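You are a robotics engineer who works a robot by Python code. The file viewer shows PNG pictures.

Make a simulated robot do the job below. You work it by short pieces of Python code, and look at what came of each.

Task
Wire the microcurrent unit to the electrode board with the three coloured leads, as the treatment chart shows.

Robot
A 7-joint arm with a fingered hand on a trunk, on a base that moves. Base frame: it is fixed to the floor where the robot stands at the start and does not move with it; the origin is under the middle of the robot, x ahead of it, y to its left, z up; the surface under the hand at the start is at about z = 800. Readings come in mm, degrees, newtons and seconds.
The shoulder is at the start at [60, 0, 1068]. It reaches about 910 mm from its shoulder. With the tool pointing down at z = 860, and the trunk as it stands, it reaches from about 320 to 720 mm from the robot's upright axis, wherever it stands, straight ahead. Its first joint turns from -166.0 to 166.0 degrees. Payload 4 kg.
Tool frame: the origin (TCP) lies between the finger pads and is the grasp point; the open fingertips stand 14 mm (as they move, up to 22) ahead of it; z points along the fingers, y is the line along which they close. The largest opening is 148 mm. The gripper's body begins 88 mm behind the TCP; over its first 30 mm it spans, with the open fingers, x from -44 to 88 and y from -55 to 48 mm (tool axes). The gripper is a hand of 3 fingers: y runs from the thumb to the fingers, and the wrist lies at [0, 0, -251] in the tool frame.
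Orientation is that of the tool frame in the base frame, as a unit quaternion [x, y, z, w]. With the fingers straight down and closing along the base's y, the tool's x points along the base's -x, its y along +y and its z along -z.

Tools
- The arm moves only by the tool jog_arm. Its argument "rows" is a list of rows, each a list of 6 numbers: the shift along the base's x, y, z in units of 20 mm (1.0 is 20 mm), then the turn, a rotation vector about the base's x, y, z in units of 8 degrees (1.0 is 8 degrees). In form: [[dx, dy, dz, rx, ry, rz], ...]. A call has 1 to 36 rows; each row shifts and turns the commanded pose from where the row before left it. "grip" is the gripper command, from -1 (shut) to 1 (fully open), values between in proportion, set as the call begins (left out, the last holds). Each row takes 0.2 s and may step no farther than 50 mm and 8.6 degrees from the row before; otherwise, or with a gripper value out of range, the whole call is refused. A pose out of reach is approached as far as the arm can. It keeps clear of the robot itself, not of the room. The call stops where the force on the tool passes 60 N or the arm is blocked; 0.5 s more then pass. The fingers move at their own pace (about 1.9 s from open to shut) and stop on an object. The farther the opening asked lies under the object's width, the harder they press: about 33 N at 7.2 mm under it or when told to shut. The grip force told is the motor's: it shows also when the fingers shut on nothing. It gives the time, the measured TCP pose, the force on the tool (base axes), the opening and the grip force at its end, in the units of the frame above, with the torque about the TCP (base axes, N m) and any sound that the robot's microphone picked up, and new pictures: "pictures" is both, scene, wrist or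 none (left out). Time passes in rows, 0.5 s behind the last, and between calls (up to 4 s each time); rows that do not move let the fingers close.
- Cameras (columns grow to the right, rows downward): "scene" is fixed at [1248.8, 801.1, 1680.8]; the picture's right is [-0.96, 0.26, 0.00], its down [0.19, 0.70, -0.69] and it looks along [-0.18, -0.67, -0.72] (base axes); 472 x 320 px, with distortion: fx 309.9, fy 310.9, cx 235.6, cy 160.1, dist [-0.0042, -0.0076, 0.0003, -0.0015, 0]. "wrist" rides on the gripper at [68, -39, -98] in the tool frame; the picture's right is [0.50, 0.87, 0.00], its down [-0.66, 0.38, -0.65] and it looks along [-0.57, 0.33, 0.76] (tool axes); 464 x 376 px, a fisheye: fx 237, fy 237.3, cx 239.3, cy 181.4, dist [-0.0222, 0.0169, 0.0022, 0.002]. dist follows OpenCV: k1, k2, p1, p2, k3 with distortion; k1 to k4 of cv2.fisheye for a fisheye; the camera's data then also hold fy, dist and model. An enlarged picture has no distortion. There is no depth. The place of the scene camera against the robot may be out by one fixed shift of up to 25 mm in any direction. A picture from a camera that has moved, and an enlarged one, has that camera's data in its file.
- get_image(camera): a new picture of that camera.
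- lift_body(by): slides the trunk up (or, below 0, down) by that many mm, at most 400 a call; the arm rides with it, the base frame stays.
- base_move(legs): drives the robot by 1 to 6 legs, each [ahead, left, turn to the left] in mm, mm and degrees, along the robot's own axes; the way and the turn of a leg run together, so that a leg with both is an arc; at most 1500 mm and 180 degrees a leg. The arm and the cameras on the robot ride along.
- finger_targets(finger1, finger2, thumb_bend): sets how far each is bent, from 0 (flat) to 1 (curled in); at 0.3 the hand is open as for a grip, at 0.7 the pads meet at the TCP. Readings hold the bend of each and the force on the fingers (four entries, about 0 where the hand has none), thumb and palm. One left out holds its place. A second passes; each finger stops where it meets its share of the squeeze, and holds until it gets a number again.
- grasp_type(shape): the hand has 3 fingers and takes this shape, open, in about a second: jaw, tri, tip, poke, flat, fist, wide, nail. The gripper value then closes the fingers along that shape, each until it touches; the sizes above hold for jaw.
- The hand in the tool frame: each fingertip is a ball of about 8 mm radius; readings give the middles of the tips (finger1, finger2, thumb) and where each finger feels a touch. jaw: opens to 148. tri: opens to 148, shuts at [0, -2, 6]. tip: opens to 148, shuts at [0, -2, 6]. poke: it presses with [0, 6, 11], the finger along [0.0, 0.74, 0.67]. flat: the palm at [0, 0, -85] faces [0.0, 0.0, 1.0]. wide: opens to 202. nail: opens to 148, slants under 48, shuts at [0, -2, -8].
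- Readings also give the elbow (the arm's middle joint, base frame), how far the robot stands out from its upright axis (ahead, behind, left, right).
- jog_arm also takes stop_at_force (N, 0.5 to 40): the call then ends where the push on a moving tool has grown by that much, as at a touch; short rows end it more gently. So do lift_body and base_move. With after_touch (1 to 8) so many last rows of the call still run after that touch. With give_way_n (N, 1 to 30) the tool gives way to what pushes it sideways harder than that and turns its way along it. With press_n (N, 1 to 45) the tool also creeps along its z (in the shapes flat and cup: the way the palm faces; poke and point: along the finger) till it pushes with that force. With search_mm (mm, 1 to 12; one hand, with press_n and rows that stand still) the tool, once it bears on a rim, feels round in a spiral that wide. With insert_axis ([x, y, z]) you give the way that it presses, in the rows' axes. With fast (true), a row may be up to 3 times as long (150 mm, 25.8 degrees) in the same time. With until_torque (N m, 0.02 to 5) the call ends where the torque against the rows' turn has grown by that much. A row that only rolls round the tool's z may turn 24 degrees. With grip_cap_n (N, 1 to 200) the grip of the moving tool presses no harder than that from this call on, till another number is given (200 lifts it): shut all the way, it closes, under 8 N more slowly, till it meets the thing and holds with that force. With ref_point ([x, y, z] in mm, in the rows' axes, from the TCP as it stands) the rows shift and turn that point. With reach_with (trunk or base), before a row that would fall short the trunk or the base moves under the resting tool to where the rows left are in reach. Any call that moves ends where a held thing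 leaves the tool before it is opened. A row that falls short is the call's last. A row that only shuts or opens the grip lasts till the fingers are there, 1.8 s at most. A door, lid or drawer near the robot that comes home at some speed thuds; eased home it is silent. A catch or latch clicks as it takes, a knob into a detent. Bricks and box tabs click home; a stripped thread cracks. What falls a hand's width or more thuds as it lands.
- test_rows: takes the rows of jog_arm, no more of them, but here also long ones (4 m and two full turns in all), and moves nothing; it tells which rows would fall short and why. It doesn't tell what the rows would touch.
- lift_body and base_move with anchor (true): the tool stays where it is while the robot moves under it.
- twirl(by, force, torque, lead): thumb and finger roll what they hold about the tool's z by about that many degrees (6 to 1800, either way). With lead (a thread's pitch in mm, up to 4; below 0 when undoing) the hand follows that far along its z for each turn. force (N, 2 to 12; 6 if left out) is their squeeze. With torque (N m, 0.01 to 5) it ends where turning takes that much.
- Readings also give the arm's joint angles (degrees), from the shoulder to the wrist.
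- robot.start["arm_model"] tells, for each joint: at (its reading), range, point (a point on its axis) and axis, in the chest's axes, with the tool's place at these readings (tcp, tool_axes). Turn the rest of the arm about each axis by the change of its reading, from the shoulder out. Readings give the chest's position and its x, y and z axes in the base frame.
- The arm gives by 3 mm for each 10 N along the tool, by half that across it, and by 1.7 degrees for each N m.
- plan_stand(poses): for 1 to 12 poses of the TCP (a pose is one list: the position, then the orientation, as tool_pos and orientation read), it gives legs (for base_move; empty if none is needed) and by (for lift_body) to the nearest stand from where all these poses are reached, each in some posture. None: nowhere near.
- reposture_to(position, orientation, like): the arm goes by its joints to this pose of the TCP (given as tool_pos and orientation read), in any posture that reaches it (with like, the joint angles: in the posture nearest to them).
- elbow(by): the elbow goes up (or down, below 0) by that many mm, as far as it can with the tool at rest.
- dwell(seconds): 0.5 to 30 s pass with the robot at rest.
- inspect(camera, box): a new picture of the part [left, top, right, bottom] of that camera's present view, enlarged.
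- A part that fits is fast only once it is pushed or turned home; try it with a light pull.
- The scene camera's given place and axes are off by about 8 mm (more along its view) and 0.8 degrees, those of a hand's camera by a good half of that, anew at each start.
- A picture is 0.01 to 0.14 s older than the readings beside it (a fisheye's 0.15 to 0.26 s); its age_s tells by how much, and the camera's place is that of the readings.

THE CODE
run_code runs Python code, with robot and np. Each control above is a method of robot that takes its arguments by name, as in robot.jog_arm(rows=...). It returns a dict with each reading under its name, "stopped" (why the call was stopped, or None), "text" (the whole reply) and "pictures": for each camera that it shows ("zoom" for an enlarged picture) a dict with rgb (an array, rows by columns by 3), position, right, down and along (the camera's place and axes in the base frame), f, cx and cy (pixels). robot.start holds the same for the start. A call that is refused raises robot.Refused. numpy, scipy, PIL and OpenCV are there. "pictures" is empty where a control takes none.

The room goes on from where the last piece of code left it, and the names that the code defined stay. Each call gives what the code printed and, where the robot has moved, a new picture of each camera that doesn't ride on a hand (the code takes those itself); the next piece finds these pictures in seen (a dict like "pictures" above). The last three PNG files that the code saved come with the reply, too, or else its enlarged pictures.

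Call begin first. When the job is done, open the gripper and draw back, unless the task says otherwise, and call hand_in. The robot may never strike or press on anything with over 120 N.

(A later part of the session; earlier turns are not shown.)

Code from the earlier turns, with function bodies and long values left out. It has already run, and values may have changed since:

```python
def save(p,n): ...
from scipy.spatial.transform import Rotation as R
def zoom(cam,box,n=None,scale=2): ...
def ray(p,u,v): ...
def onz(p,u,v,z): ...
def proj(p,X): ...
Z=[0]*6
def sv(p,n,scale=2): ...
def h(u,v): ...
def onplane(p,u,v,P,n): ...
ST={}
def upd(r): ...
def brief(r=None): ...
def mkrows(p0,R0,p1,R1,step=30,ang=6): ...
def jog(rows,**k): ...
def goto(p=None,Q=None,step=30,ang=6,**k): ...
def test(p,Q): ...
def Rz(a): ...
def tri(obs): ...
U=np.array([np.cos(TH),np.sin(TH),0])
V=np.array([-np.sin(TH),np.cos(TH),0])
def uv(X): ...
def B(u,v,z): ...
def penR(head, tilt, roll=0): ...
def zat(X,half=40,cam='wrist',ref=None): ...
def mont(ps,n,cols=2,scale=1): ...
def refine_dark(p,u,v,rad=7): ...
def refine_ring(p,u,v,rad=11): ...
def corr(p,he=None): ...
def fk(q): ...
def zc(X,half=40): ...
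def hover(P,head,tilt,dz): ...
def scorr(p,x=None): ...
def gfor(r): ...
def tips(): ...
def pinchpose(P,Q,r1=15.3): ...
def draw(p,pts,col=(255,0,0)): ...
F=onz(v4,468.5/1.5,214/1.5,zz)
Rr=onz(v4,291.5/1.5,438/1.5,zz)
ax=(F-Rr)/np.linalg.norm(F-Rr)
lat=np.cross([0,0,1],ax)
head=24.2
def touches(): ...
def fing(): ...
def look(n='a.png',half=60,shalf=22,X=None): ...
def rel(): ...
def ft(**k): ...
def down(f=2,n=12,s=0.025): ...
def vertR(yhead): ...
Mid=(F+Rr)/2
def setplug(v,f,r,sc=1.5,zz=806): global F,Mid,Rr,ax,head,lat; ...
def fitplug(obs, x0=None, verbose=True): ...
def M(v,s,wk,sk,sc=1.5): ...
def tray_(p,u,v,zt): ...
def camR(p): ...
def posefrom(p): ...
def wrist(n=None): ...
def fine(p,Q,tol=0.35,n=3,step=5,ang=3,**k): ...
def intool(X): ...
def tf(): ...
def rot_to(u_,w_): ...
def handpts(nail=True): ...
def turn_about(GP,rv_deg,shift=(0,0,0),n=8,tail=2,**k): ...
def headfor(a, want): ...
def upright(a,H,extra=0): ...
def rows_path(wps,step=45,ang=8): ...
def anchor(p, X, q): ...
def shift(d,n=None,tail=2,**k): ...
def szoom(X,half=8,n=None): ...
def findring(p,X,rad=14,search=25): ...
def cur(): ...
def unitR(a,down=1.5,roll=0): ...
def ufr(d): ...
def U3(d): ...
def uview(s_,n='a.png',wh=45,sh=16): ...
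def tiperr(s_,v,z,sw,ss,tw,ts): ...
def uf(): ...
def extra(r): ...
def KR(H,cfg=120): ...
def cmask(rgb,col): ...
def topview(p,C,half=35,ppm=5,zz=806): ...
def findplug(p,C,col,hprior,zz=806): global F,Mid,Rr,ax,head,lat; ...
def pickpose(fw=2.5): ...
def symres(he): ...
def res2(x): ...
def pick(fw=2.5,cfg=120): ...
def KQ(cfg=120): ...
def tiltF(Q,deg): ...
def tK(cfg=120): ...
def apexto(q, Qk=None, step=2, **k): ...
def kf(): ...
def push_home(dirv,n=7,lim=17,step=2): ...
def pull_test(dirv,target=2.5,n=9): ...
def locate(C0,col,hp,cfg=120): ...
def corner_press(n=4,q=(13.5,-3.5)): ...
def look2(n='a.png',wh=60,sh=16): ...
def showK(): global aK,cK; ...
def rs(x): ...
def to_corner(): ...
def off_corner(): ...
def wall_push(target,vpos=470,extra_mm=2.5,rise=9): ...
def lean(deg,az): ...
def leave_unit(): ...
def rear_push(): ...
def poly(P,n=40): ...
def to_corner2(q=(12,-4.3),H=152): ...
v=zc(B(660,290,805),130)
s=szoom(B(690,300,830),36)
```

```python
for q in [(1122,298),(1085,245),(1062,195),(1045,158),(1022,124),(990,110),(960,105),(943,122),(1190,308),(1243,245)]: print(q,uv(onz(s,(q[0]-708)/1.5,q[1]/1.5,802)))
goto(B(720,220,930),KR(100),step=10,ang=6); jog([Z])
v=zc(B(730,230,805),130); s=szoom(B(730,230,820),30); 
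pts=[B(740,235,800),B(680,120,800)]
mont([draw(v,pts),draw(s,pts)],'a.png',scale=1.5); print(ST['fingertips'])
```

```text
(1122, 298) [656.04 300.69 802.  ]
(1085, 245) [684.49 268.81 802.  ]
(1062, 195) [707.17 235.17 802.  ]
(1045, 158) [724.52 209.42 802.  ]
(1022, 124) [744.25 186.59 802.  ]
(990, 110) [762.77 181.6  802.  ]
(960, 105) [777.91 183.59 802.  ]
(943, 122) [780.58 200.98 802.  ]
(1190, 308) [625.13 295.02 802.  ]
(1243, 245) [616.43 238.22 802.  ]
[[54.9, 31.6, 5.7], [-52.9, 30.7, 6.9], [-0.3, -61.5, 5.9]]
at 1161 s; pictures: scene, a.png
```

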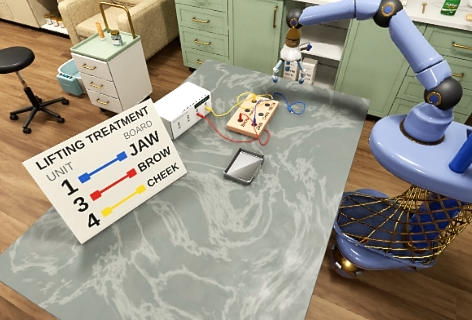

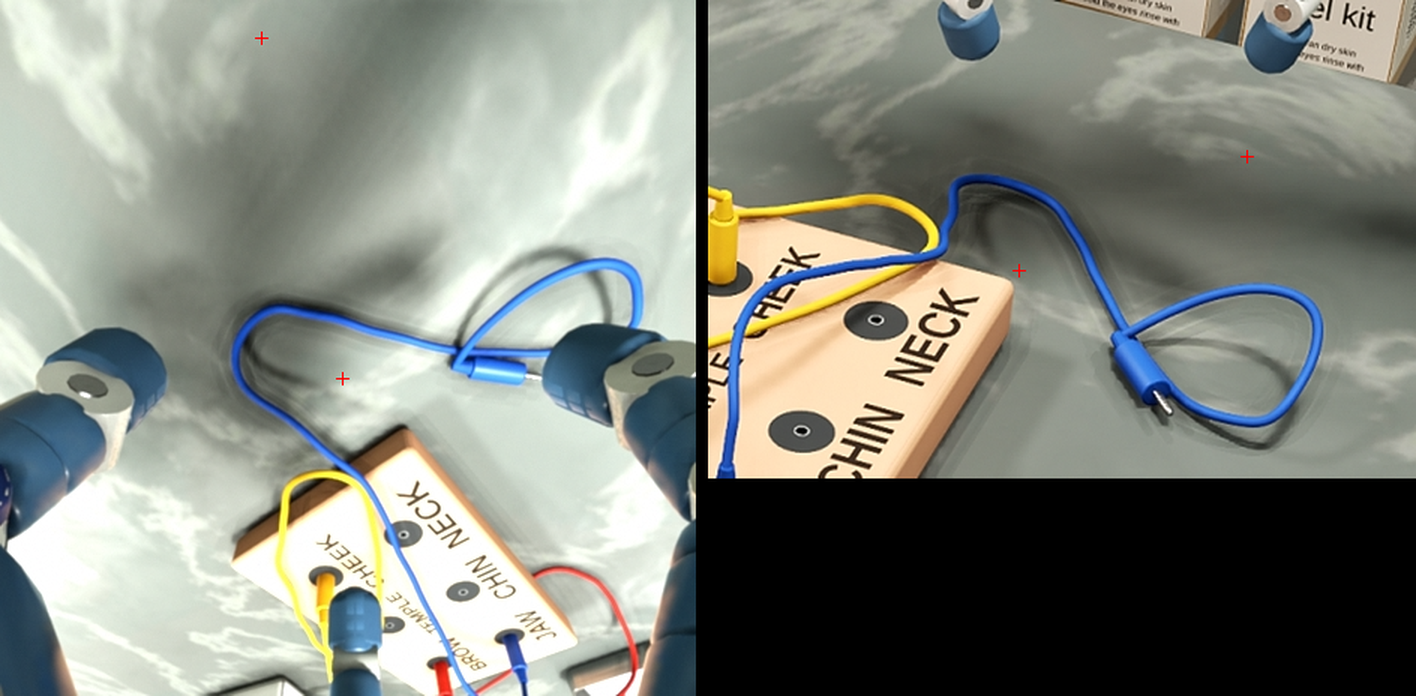

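```python
Qp=R.from_rotvec(np.radians(-4)*U)*KR(19.3)
jog([Z]*4,grip=gfor(48)); ft=np.array(ST['fingertips'])
print([ufr(Qp.apply(f)) for f in ft])
def postto(u,v_,z,**k): return goto(B(u,v_,z)-Qp.apply(ft[0]),Qp,**k)
postto(745,222,870,step=8,ang=6); postto(745,222,813,step=5,stop_at_force=3); down(1.5,14,0.025); print(uv(cur()[0]+cur()[1].apply(ft[0])),uf(),ST['finger forces'])
shift([0,0,1.8],n=2); print(uf())
shift(-70*V,n=14,stop_at_force=3); print(uf(),ST['finger forces'])
s=szoom(B(710,230,820),36,'a.png')
```

```text
[array([-9.9 , 45.99, -9.81]), array([ 45.14, -14.68,  -4.35]), array([-36.07, -32.26,  -4.73])]
[744.96 221.98 807.63] [1.28 0.53 1.  ] [0.8, 0.0, 0.0, 0.1, 0.0, 0.1]
[-0.13 -0.2   0.29]
[-0.04  0.43 -0.03] [0.1, 0.0, 0.0, 0.0, 0.0, 0.0]
at 1178 s; pictures: scene, a.png
```

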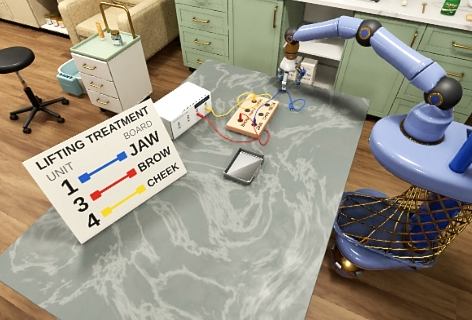

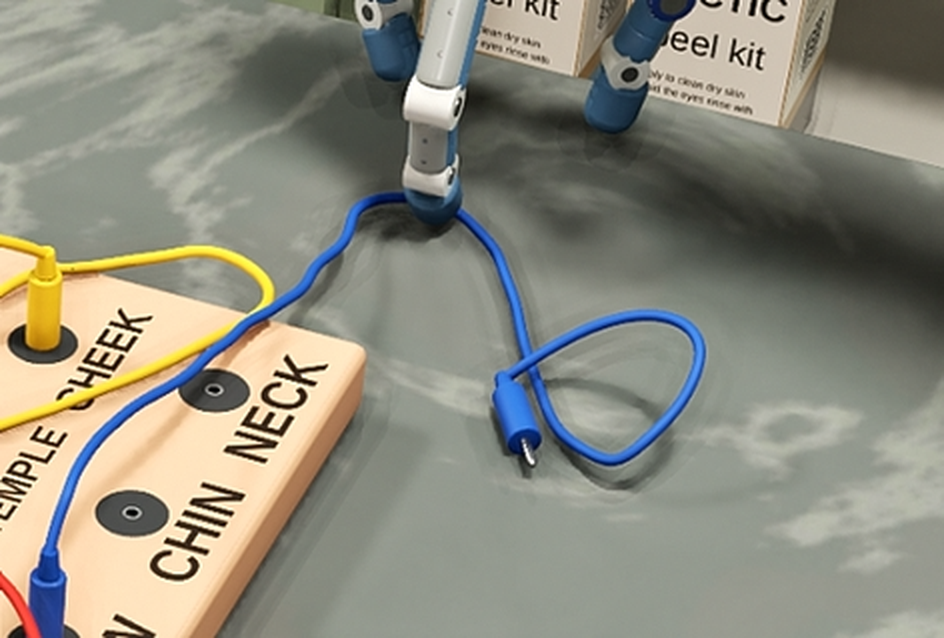

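```python
shift(-50*V-25*U,n=14,stop_at_force=2.5); print(uf(),ST['finger forces'],uv(cur()[0]))
s=szoom(B(700,210,820),40,'a.png')
```

```text
STOPPED: stopped in row 9: the force on the tool changed by as much as was asked; the commanded pose now lies on the row's line, as far along as the tool got
[0.39 3.48 1.6 ] [0.0, 0.1, 0.1, 0.0, 0.0, 0.1] [731.6   79.56 821.5 ]
at 1187 s; pictures: scene, a.png
```

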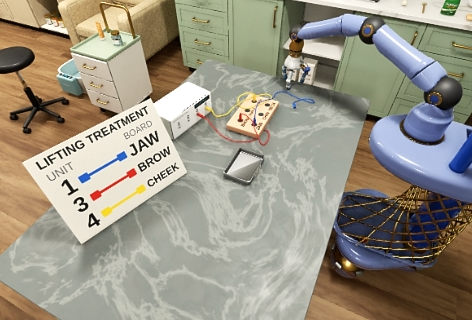

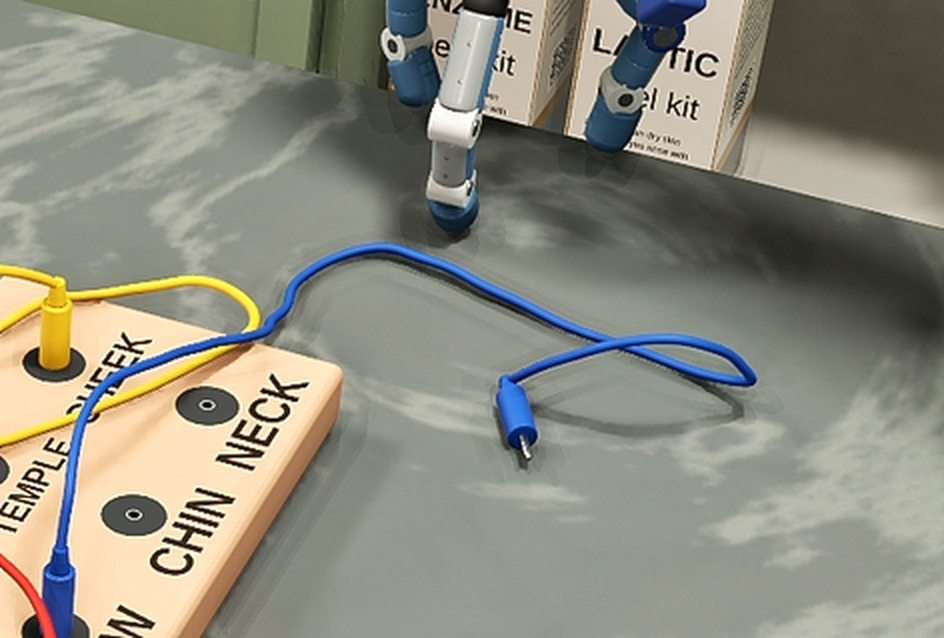

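```python
upd(robot.dwell(seconds=0.5)); print(uf(),ST['finger forces'])
shift(np.array([0,0,70])+20*V,n=8,stop_at_force=3); print(uf())
P1=onz(s,522/2,437/2,806); P2=onz(s,510/2,398/2,806); C0=(P1+P2)/2; hp=np.degrees(np.arctan2(*(P1-P2)[1::-1])); print(C0,uv(C0),hp)
l=np.array([-np.sin(np.radians(hp)),np.cos(np.radians(hp)),0])
goto(C0-25*l+[0,0,85],KR(hp),step=10,ang=6); jog([Z]*4,grip=gfor(24))
v=zc(C0,110); s=szoom(C0+[0,0,15],30); mont([v,s],'a.png',scale=1.5)
```

```text
[-0.21 -0.53 -0.1 ] [0.1, 0.0, 0.1, 0.0, 0.0, 0.0]
[-0.28  0.05  0.31]
[ 669.37 -238.44  806.  ] [662.96 255.73 806.  ] 77.38382726668657
at 1200 s; pictures: scene, a.png
```

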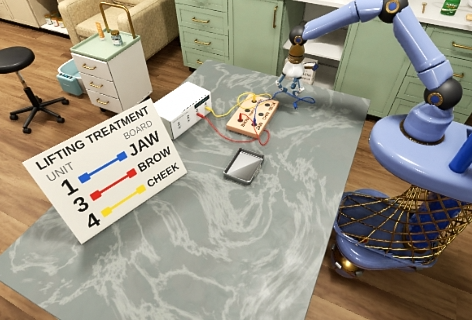

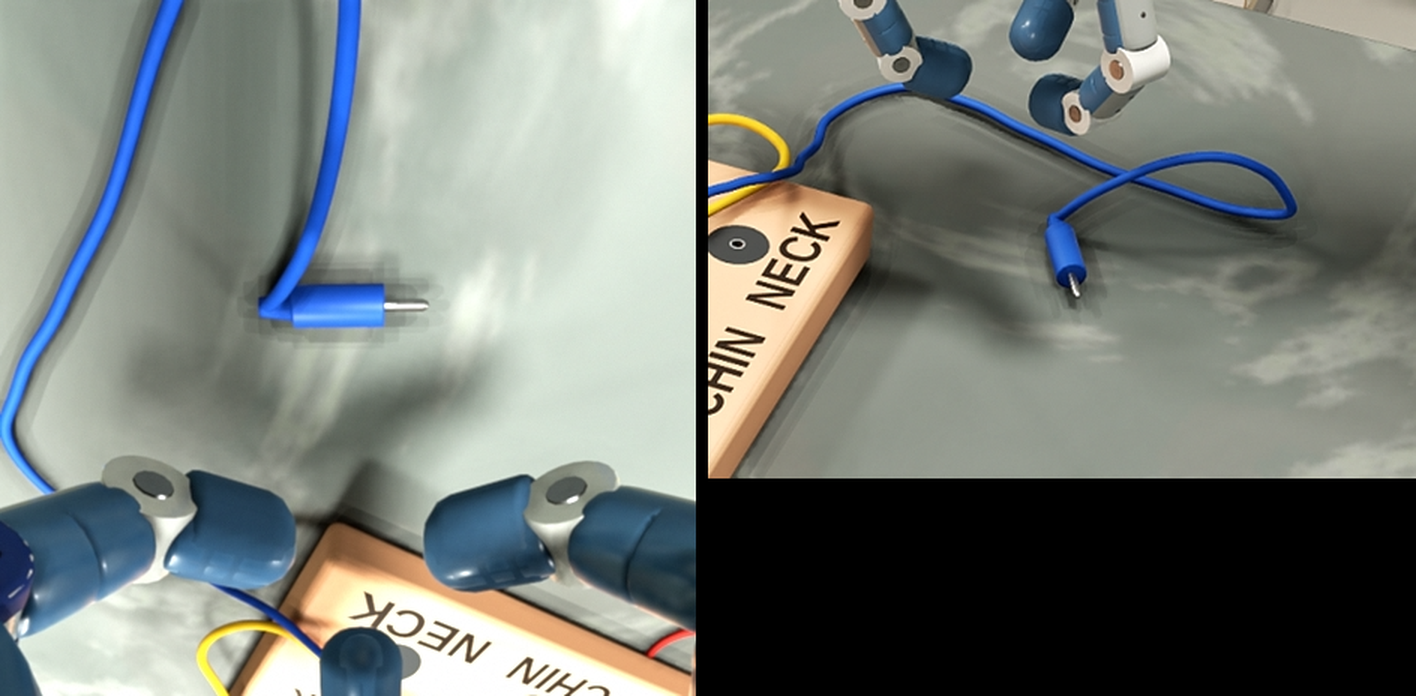

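```python
goto(B(650,200,920),KR(77),step=10); jog([Z])
v=zc(B(630,215,810),115); s=szoom(B(640,210,815),30)
pts=[B(610,200,800),B(540,120,800)]
mont([draw(v,pts),draw(s,pts)],'a.png',scale=1.5)
```

```text
at 1202 s; pictures: scene, a.png
```

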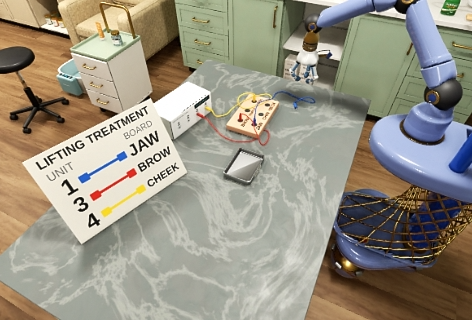

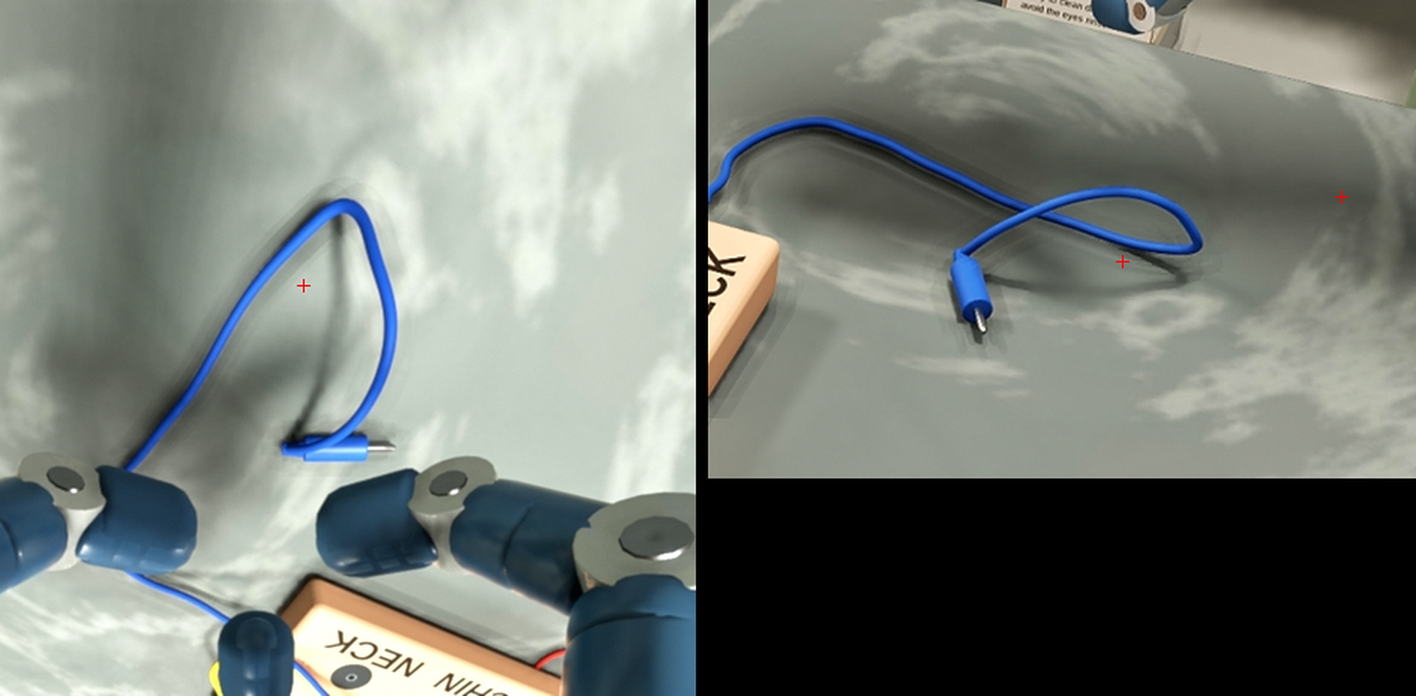

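```python
Tp=onz(v,393/1.5,448/1.5,806); Rp=onz(v,283/1.5,449/1.5,806); print(uv(Tp),uv(Rp))
axp=(Tp-Rp)/np.linalg.norm(Tp-Rp); piv=Tp-33*axp; h0=np.degrees(np.arctan2(axp[1],axp[0])); print(h0,uv(piv))
jog([Z]*4,grip=gfor(48)); ft=np.array(ST['fingertips'])
dirf=np.array([np.cos(np.radians(-70.7)),np.sin(np.radians(-70.7)),0])
Qp=R.from_rotvec(np.radians(4)*np.cross([0,0,1],dirf))*KR(19.3); print([ufr(Qp.apply(f)) for f in ft])
def arc(a_,z,r=25): return np.array([piv[0]+r*np.cos(np.radians(a_)),piv[1]+r*np.sin(np.radians(a_)),z])
goto(arc(h0+48,880)-Qp.apply(ft[1]),Qp,step=8,ang=6); goto(arc(h0+48,813)-Qp.apply(ft[1]),Qp,step=5,stop_at_force=3); down(1.5,14,0.025); print(uv(cur()[0]+cur()[1].apply(ft[1])),uf(),ST['finger forces'])
shift([0,0,2],n=2)
angs=np.linspace(h0+48,h0-52,21); rows=[list(np.r_[(arc(angs[i+1],0)-arc(angs[i],0))/20,0,0,0]) for i in range(20)]
jog(rows+[Z,Z],stop_at_force=3); print(uf(),ST['finger forces'])
s=szoom(B(660,240,815),24,'a.png')
```

```text
[645.63 269.77 806.  ] [669.41 225.67 806.  ]
77.6379971207957 [661.29 240.73 806.  ]
[array([-9.22, 46.6 , -4.19]), array([ 45.11, -14.96,  -9.84]), array([-35.91, -32.14,  -4.82])]
goto err [ 0.39  0.81 -2.37] 0.49
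goto err [ 0.97 -2.31  0.9 ] 0.34
[639.63 245.49 808.76] [0.3 0.4 0.1] [0.0, 1.0, 0.0, 0.0, 0.0, 0.0]
[ 0.52 -0.19 -0.41] [0.1, 0.0, 0.0, 0.0, 0.0, 0.0]
at 1219 s; pictures: scene, a.png
```

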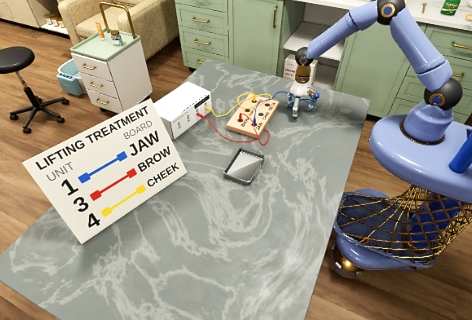

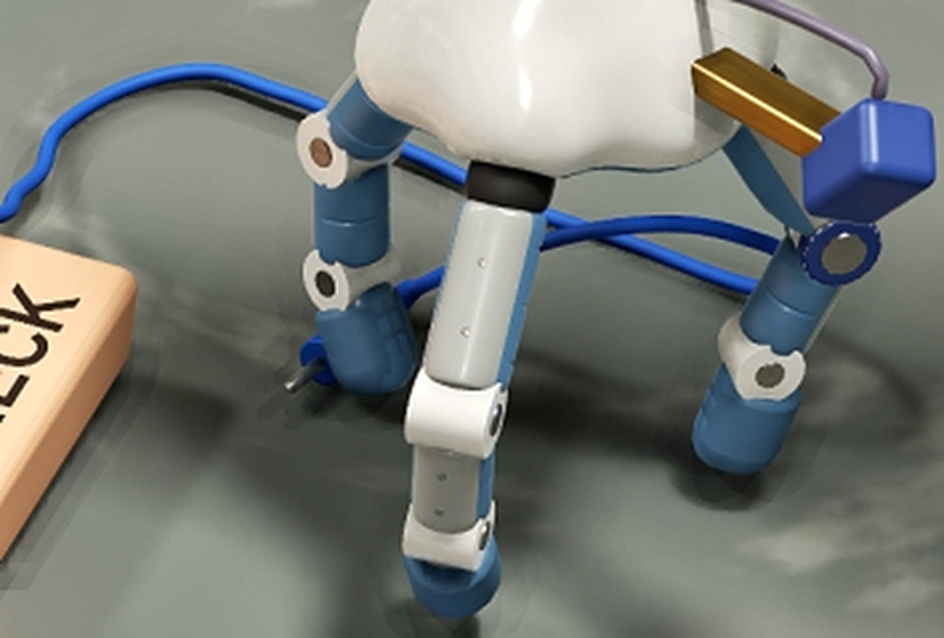

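```python
shift(np.array([0,0,12])+5*V-3*U,n=3); shift([0,0,60],n=8,stop_at_force=3)
jog([Z]*4,grip=gfor(24))
C0=B(680,245,806); hp=12; l=np.array([-np.sin(np.radians(hp)),np.cos(np.radians(hp)),0])
goto(C0-25*l+[0,0,80],KR(hp),step=10,ang=6); jog([Z])
v=zc(C0,100); s=szoom(C0+[0,0,15],26); mont([v,s],'a.png',scale=1.5)
```

```text
at 1228 s; pictures: scene, a.png
```

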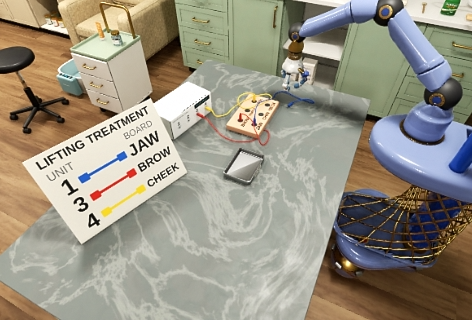

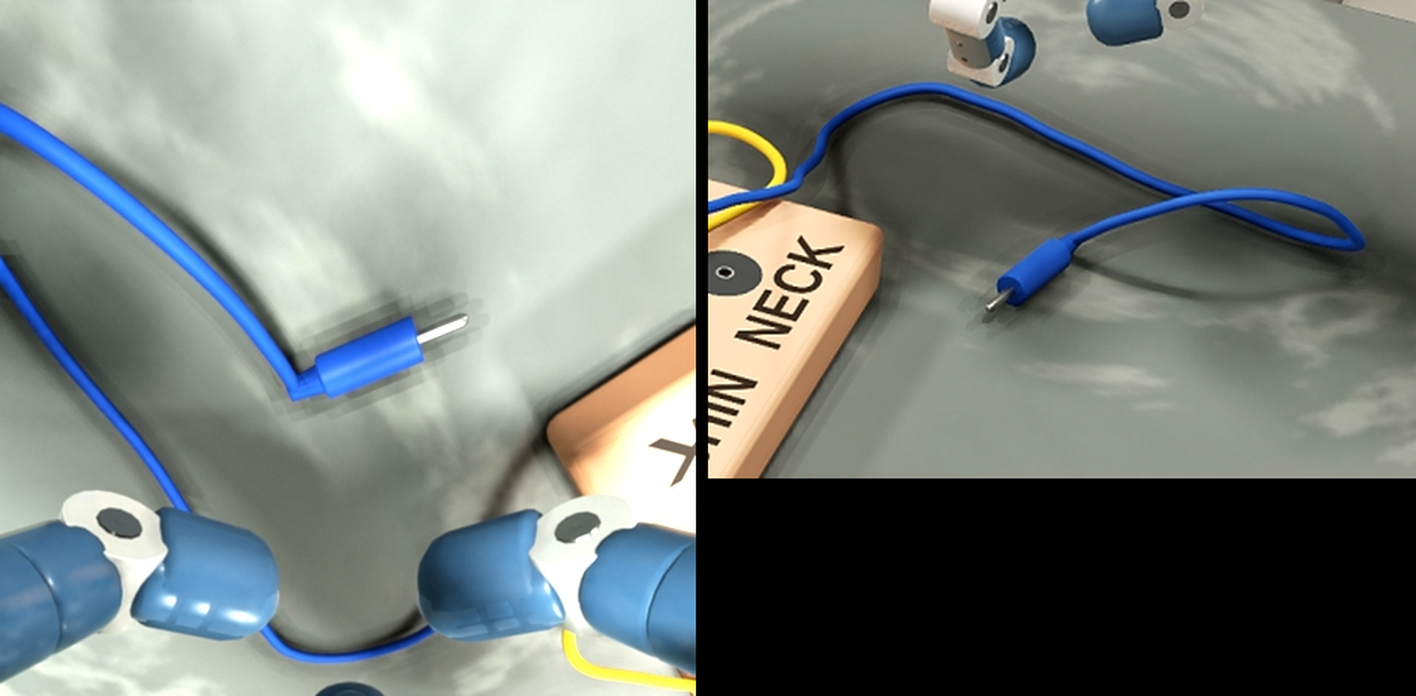

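```python
Tp=onz(v,466/1.5,319/1.5,806); Rp=onz(v,292/1.5,389/1.5,806); print(uv(Tp),uv(Rp))
axp=(Tp-Rp)/np.linalg.norm(Tp-Rp); piv=Tp-30*axp; h0=np.degrees(np.arctan2(axp[1],axp[0])); print(h0,uv(piv))
jog([Z]*4,grip=gfor(48)); ft=np.array(ST['fingertips'])
goto(arc(h0+50,880,26)-Qp.apply(ft[1]),Qp,step=8,ang=6); goto(arc(h0+50,813,26)-Qp.apply(ft[1]),Qp,step=5,stop_at_force=3); down(1.5,14,0.025); print(uv(cur()[0]+cur()[1].apply(ft[1])),uf(),ST['finger forces'])
shift([0,0,2],n=2)
angs=np.linspace(h0+50,h0-28,17); rows=[list(np.r_[(arc(angs[i+1],0,26)-arc(angs[i],0,26))/20,0,0,0]) for i in range(16)]
print(uv(arc(angs[-1],0,26)))
jog(rows+[Z,Z],stop_at_force=3); print(uf(),ST['finger forces'])
shift(np.array([0,0,12])+5*V-1*U,n=3); shift([0,0,60],n=8,stop_at_force=3)
jog([Z]*4,grip=gfor(24))
C0=B(683,232,806); hp=-12; l=np.array([-np.sin(np.radians(hp)),np.cos(np.radians(hp)),0])
goto(C0-25*l+[0,0,80],KR(hp),step=10,ang=6); jog([Z])
v=zc(C0,100); s=szoom(C0+[0,0,15],26); mont([v,s],'a.png',scale=1.5)
```

```text
[689.79 276.82 806.  ] [675.42 228.98 806.  ]
32.58026467865454 [681.16 248.08 806.  ]
goto err [-0.03 -2.08 -2.78] 0.33
[668.8  268.77 808.76] [ 0.32 -0.24  0.3 ] [0.0, 0.7, 0.0, 0.1, 0.0, 0.0]
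[699.45 266.56   0.  ]
[0.18 0.18 0.2 ] [0.1, 0.1, 0.1, 0.1, 0.0, 0.0]
at 1252 s; pictures: scene, a.png
```

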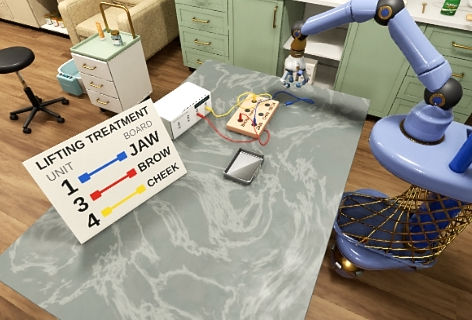

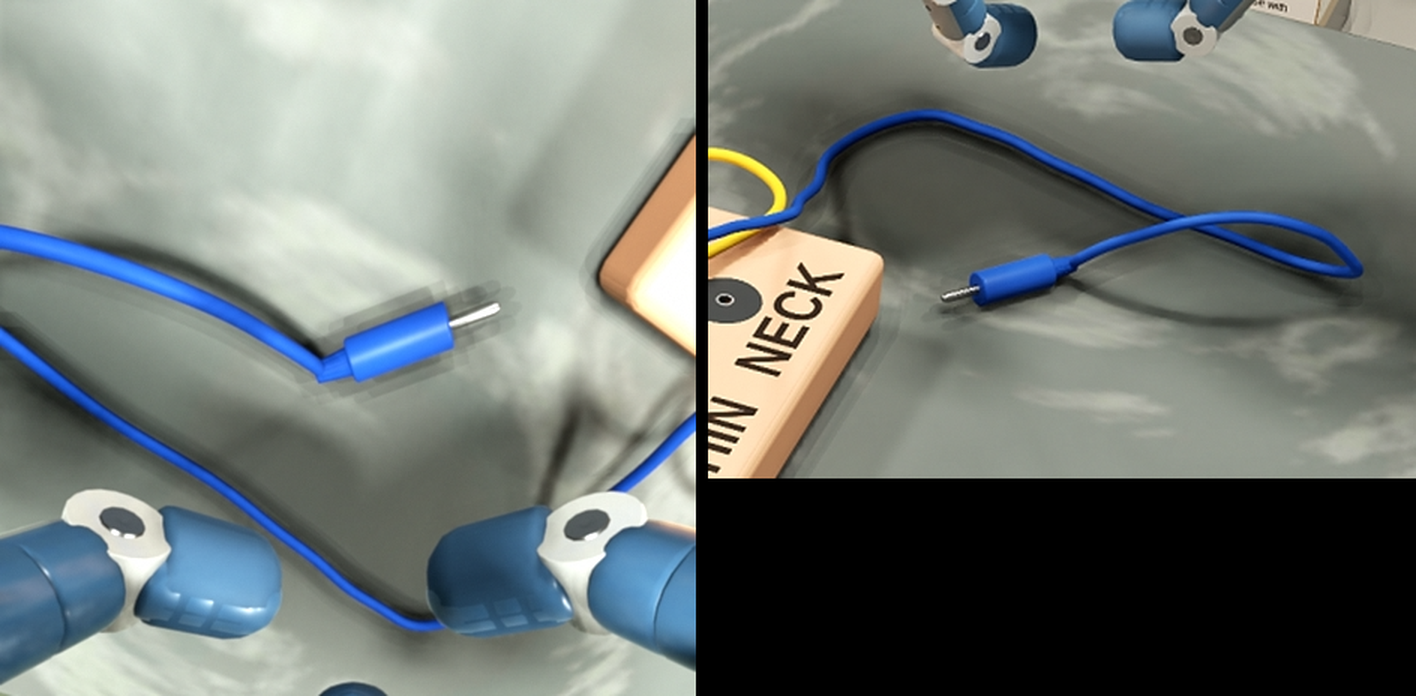

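```python
setplug(v,(449,325),(351,365))
goto(Mid+2*ax+6*lat+[0,0,30],KR(head),step=8); goto(Mid+2*ax+6*lat+[0,0,6],KR(head),step=4,stop_at_force=2); jog([Z,Z]); print(uf(),ST['finger forces'])
v=zc(Mid,60); s=szoom(Mid,20); mont([draw(v,[F,Rr]),s],'a.png',scale=1.5)
```

```text
plug [ 697.02 -264.91  806.  ] [ 669.36 -269.32  806.  ] head 9.058966187229977 len 28.006491168756565
[-0.36  0.1   0.32] [0.1, 0.1, 0.1, 0.0, 0.0, 0.0]
at 1257 s; pictures: scene, a.png
```

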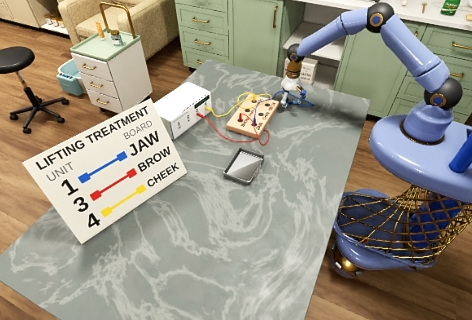

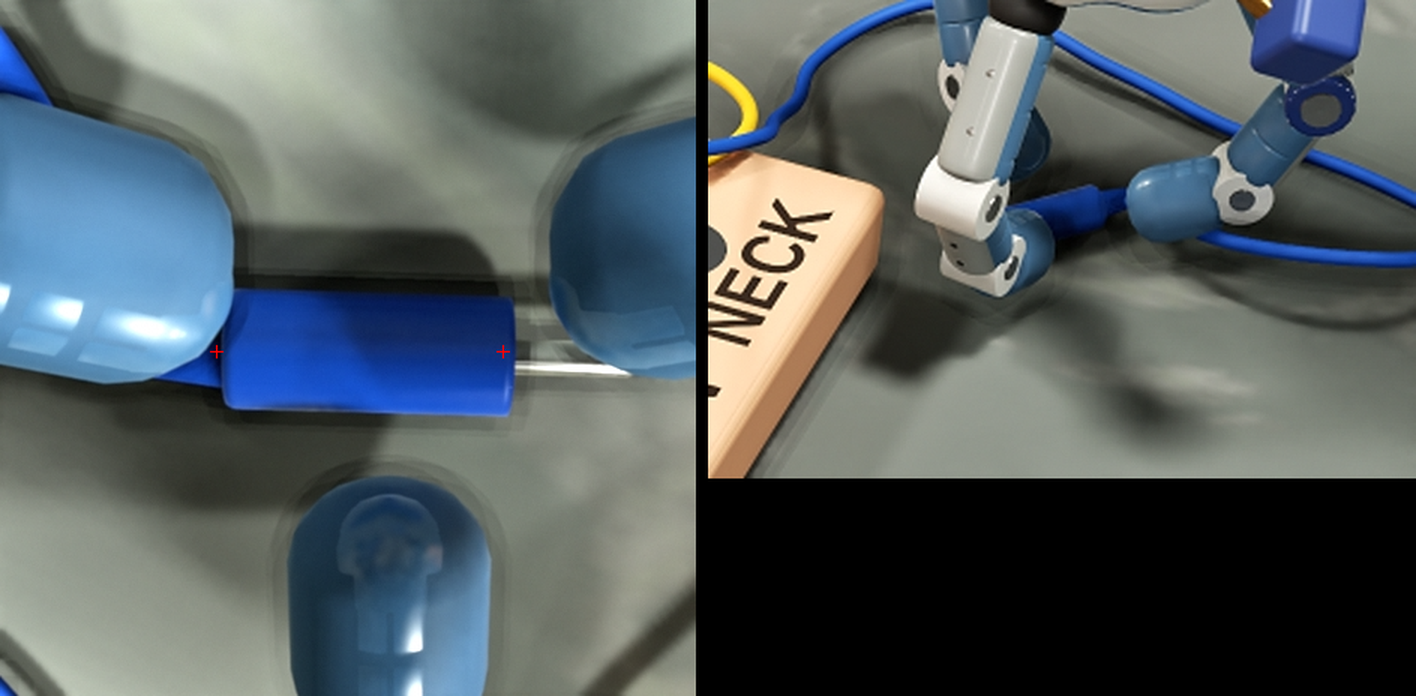

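```python
setplug(v,(512,356),(226,349))
shift([0,0,803-cur()[0][2]],n=4,stop_at_force=3); down(2.5,14,0.025); print(cur()[0],uf(),ST['finger forces']); rel()
v=zc(cur()[0],60); s=szoom(Mid,20); mont([v,s],'a.png',scale=1.5)
```

```text
plug [ 698.15 -265.46  806.  ] [ 670.32 -268.99  806.  ] head 7.232040224553415 len 28.047626820150132
[ 684.42 -261.84  801.69] [-1.28 -0.53  1.4 ] [0.1, 0.0, 0.1, 0.0, 0.0, 0.0]
tip [[36.2, 18.4, 3.8], [16.1, -18.6, 4.0], [-6.2, 16.6, 4.1]]
touch [None, None, None]
at 1260 s; pictures: scene, a.png
```

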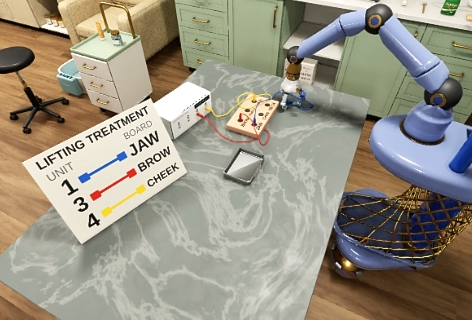

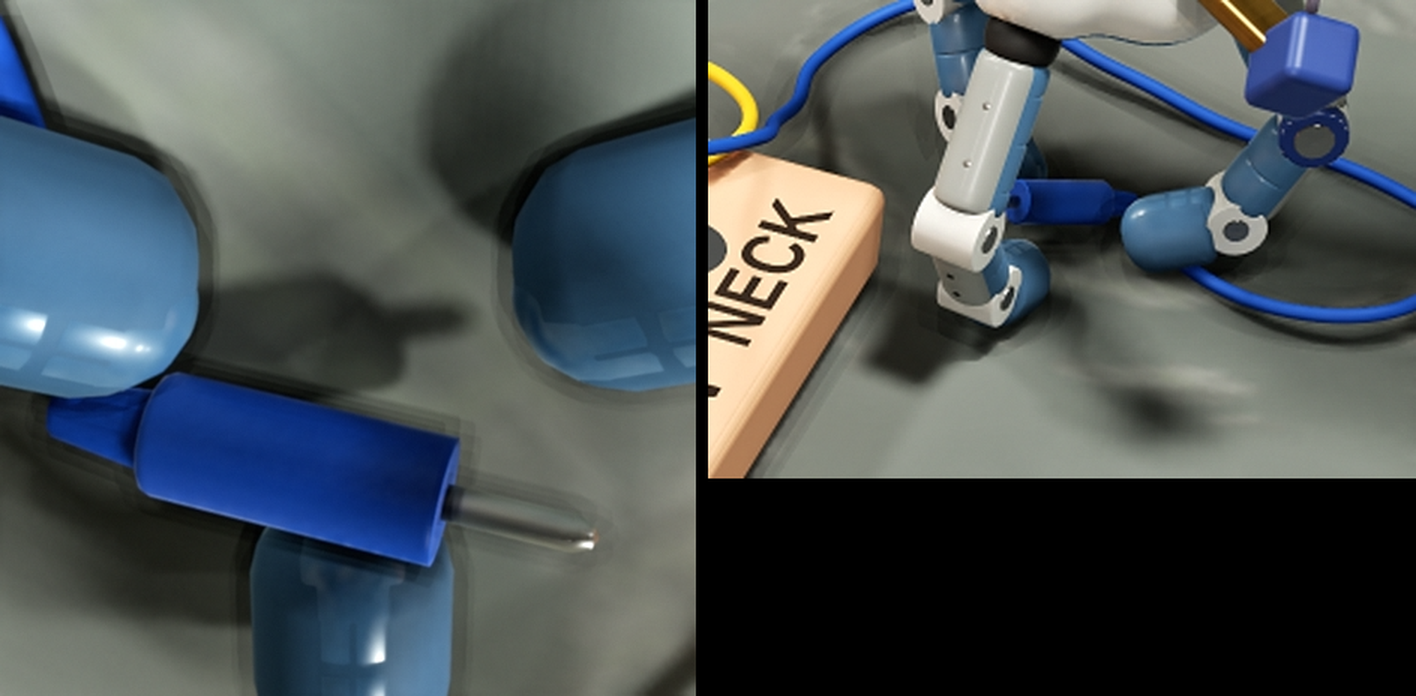

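```python
shift([0,0,30],n=10); 
C0=Mid.copy(); hp=5; l=np.array([-np.sin(np.radians(hp)),np.cos(np.radians(hp)),0])
goto(C0-50*l+[0,0,90],KR(hp),step=10,ang=6); jog([Z])
v=zc(C0,100); s=szoom(C0+[-20,0,15],26); mont([v,s],'a.png',scale=1.5)
```

```text
at 1266 s; pictures: scene, a.png
```

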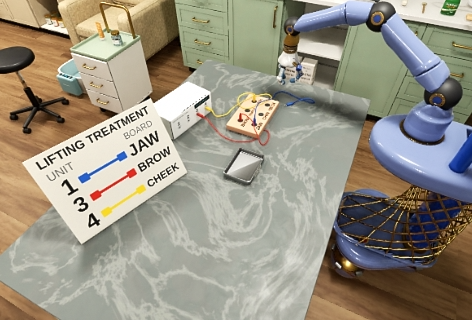

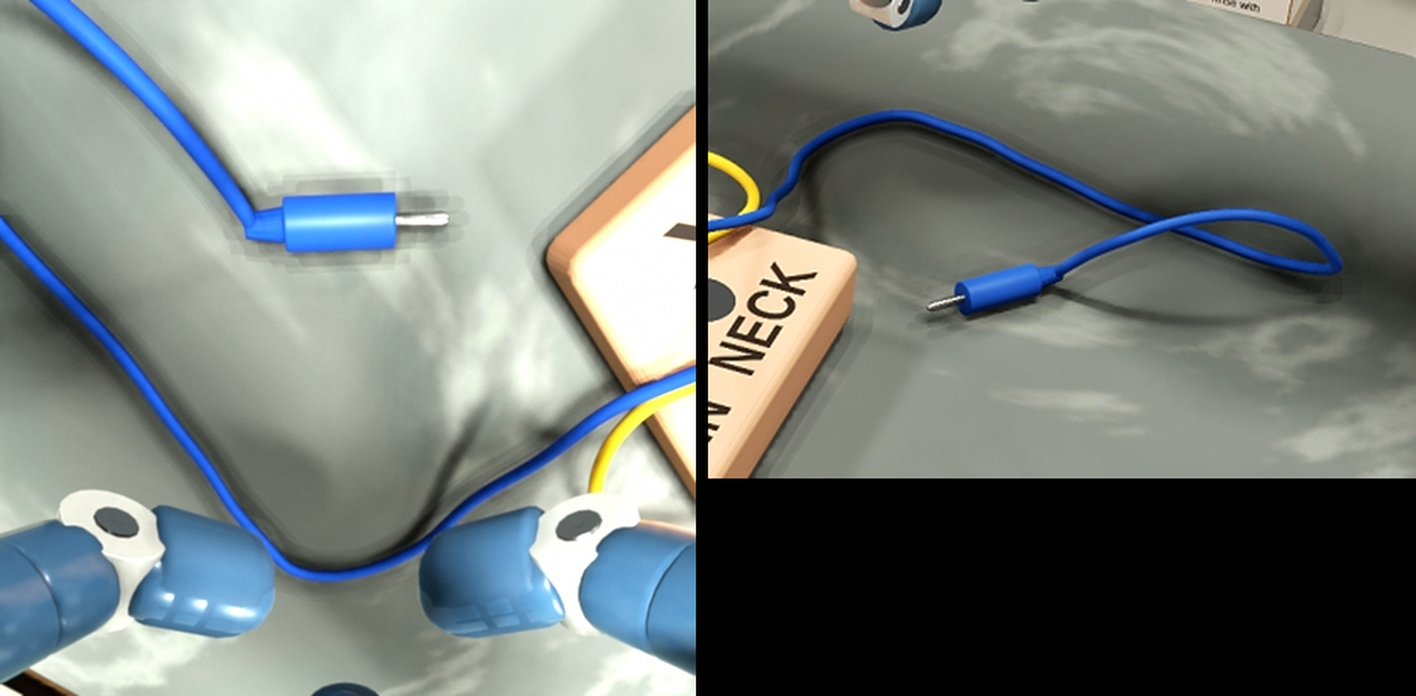

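```python
Tp=onz(v,448/1.5,218/1.5,806); Rp=onz(v,247/1.5,226/1.5,806); print(uv(Tp),uv(Rp))
axp=(Tp-Rp)/np.linalg.norm(Tp-Rp); piv=Tp-30*axp; h0=np.degrees(np.arctan2(axp[1],axp[0])); print(h0,uv(piv))
jog([Z]*4,grip=gfor(48)); ft=np.array(ST['fingertips'])
goto(arc(h0+50,880,26)-Qp.apply(ft[1]),Qp,step=8,ang=6); goto(arc(h0+50,813,26)-Qp.apply(ft[1]),Qp,step=5,stop_at_force=3); down(1.5,14,0.025); print(uv(cur()[0]+cur()[1].apply(ft[1])),uf(),ST['finger forces'])
shift([0,0,1.8],n=2)
angs=np.linspace(h0+50,h0-62,23); rows=[list(np.r_[(arc(angs[i+1],0,26)-arc(angs[i],0,26))/20,0,0,0]) for i in range(22)]
print(uv(arc(angs[-1],0,26)))
jog(rows+[Z,Z],stop_at_force=3); print(uf(),ST['finger forces'])
s0=szoom(piv,20)
shift(np.array([0,0,12])+5*V+2*U,n=3); shift([0,0,60],n=8,stop_at_force=3)
jog([Z]*4,grip=gfor(24))
C0=piv.copy(); hp=-45; l=np.array([-np.sin(np.radians(hp)),np.cos(np.radians(hp)),0])
goto(C0-50*l+[0,0,90],KR(hp),step=10,ang=6); jog([Z])
v=zc(C0,100); s=szoom(C0+[-20,0,15],26); mont([v,s,s0],'a.png',scale=1.5)
```

```text
[705.23 266.75 806.  ] [671.01 229.27 806.  ]
6.898755719014346 [685.   244.59 806.  ]
[684.3  270.78 808.37] [-0.27  0.96  1.  ] [0.0, 1.8, 0.0, 0.1, 0.1, 0.0]
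[710.19 238.13   0.  ]
[ 0.12 -0.2  -0.03] [0.0, 0.0, 0.1, 0.2, 0.0, 0.1]
at 1292 s; pictures: scene, a.png
```

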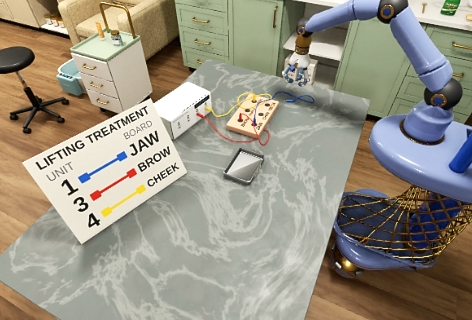

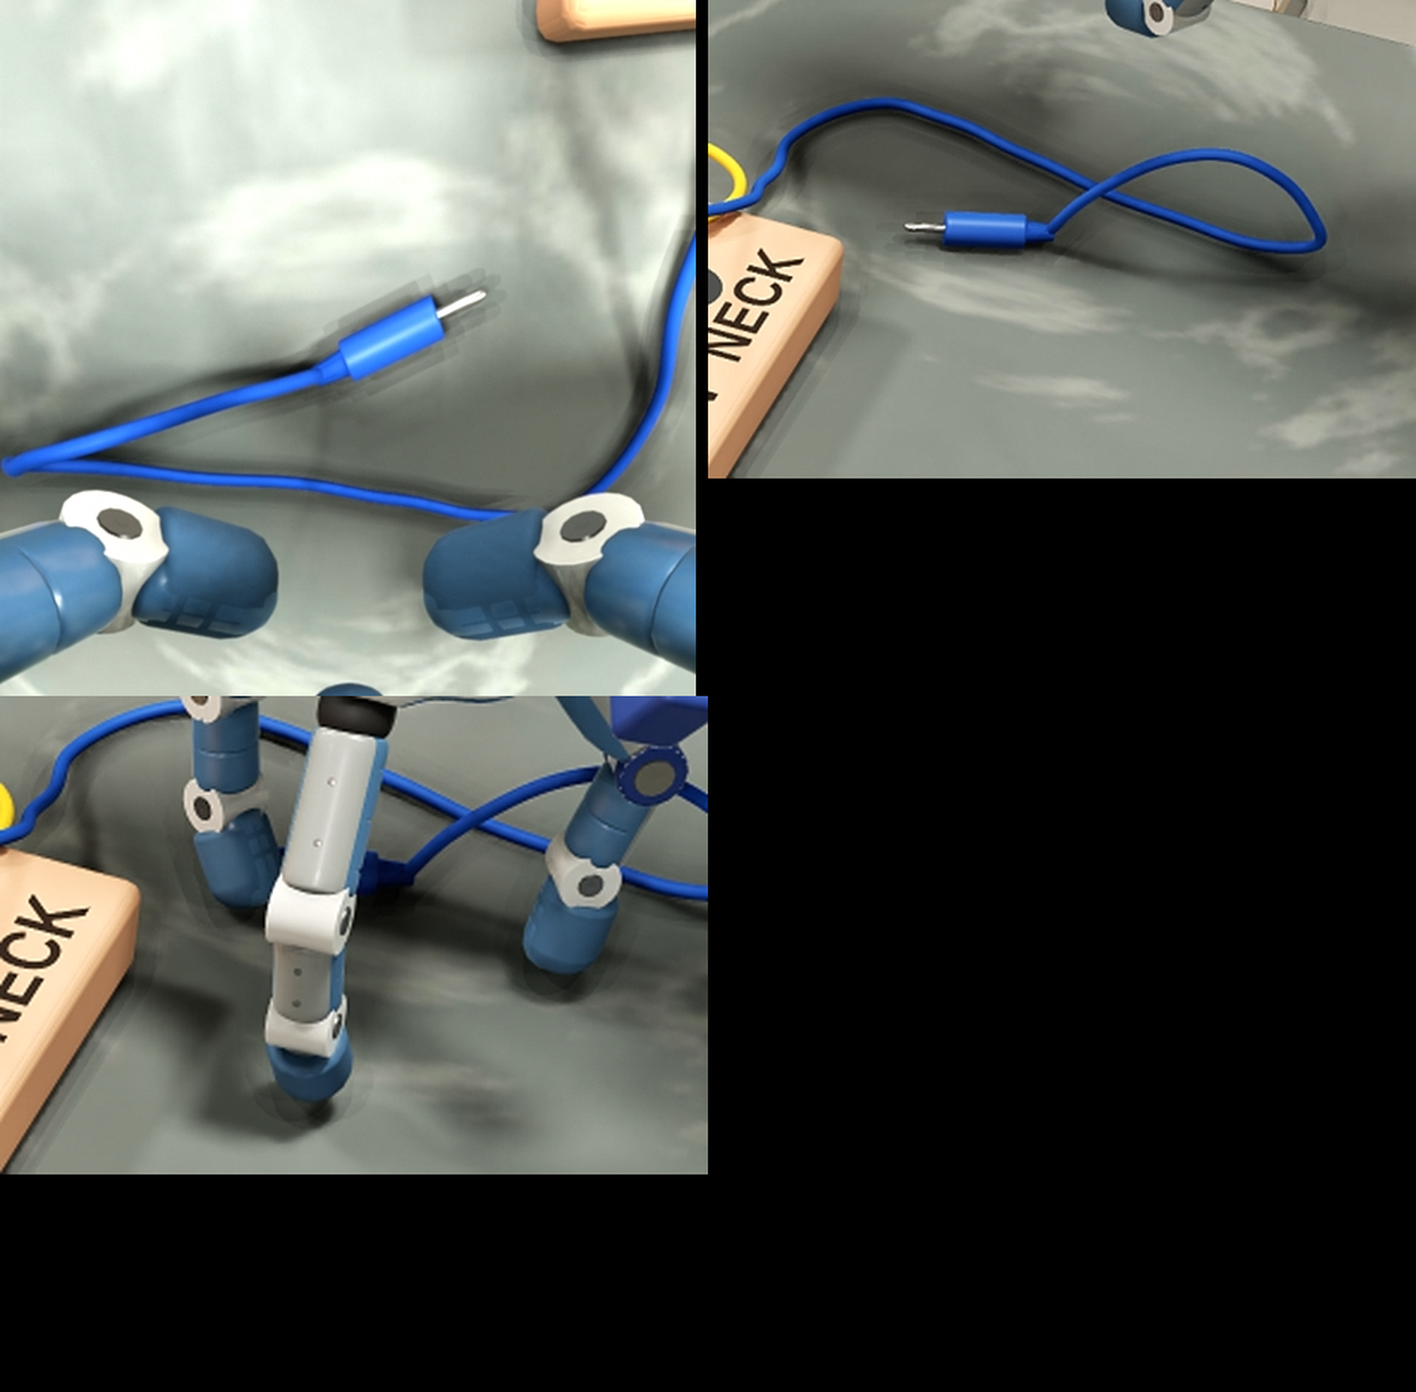

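```python
setplug(v,(438,315),(347,362))
goto(Mid+2*ax+6*lat+[0,0,45],KR(head),step=8); goto(Mid+2*ax+6*lat+[0,0,6],KR(head),step=4,stop_at_force=2); jog([Z,Z]); print(uf(),ST['finger forces'])
v=zc(Mid,60); s=szoom(Mid,20); mont([draw(v,[F,Rr]),s],'a.png',scale=1.5)
```

```text
plug [ 685.51 -289.94  806.  ] [ 659.13 -280.9   806.  ] head -18.928395666104773 len 27.886533949974616
[0.07 0.07 0.16] [0.0, 0.0, 0.0, 0.0, 0.0, 0.0]
at 1298 s; pictures: scene, a.png
```

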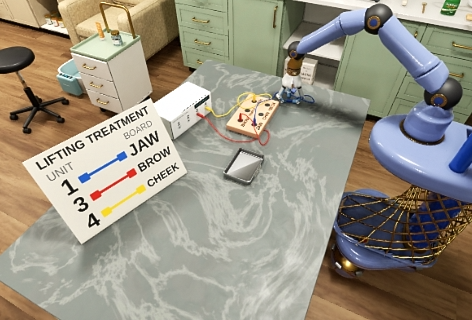

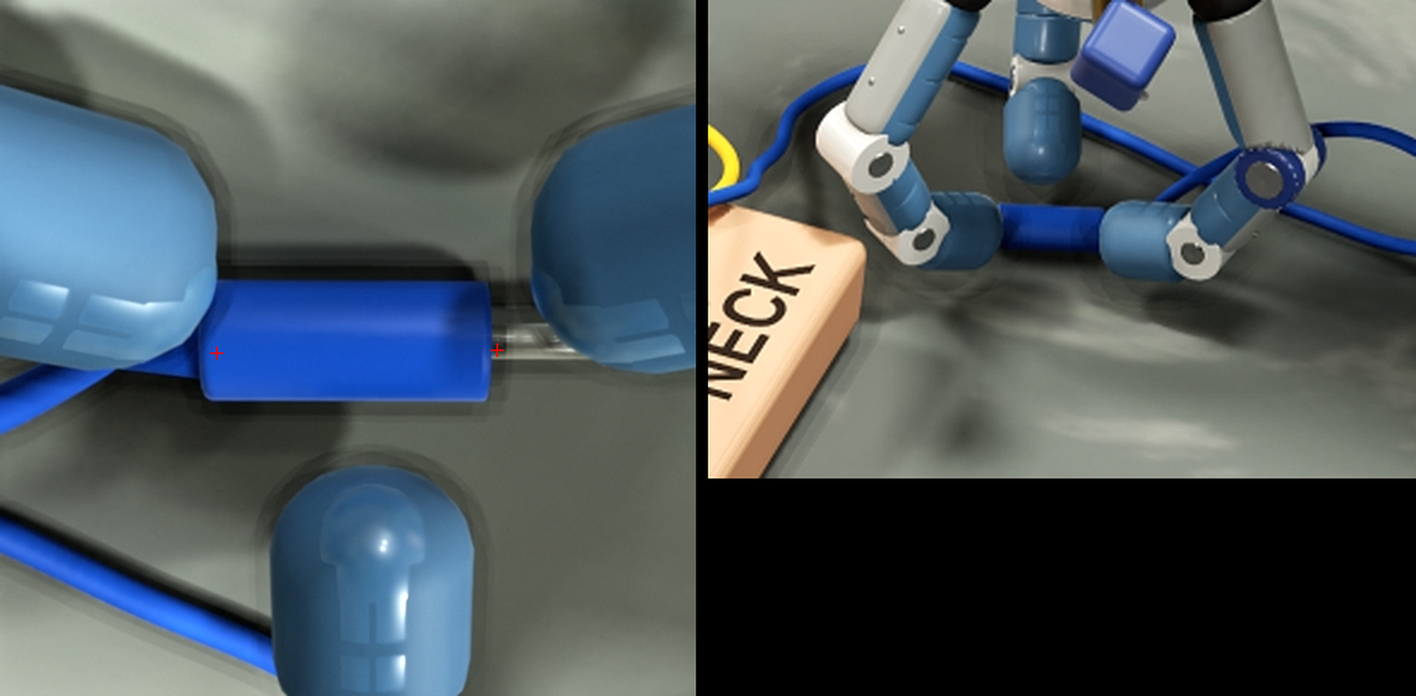

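```python
setplug(v,(488,341),(204,341))
shift(np.array([0,0,803-cur()[0][2]])-0.9*ax,n=4,stop_at_force=3); down(2.5,14,0.025); print(cur()[0],uf(),ST['finger forces']); rel()
v=zc(cur()[0],60); s=szoom(Mid,20); mont([v,s],'a.png',scale=1.5)
```

```text
plug [ 685.01 -288.54  806.  ] [ 658.65 -279.21  806.  ] head -19.481667996876443 len 27.963492261527865
[ 675.77 -279.12  802.04] [-1.21 -1.09  1.5 ] [1.5, 0.1, 0.0, 0.0, 0.0, 0.0]
tip [[36.7, 17.8, 3.9], [16.5, -18.2, 4.5], [-5.1, 17.1, 3.8]]
touch [[65.8, 40.0, 26.1], None, None]
at 1300 s; pictures: scene, a.png
```

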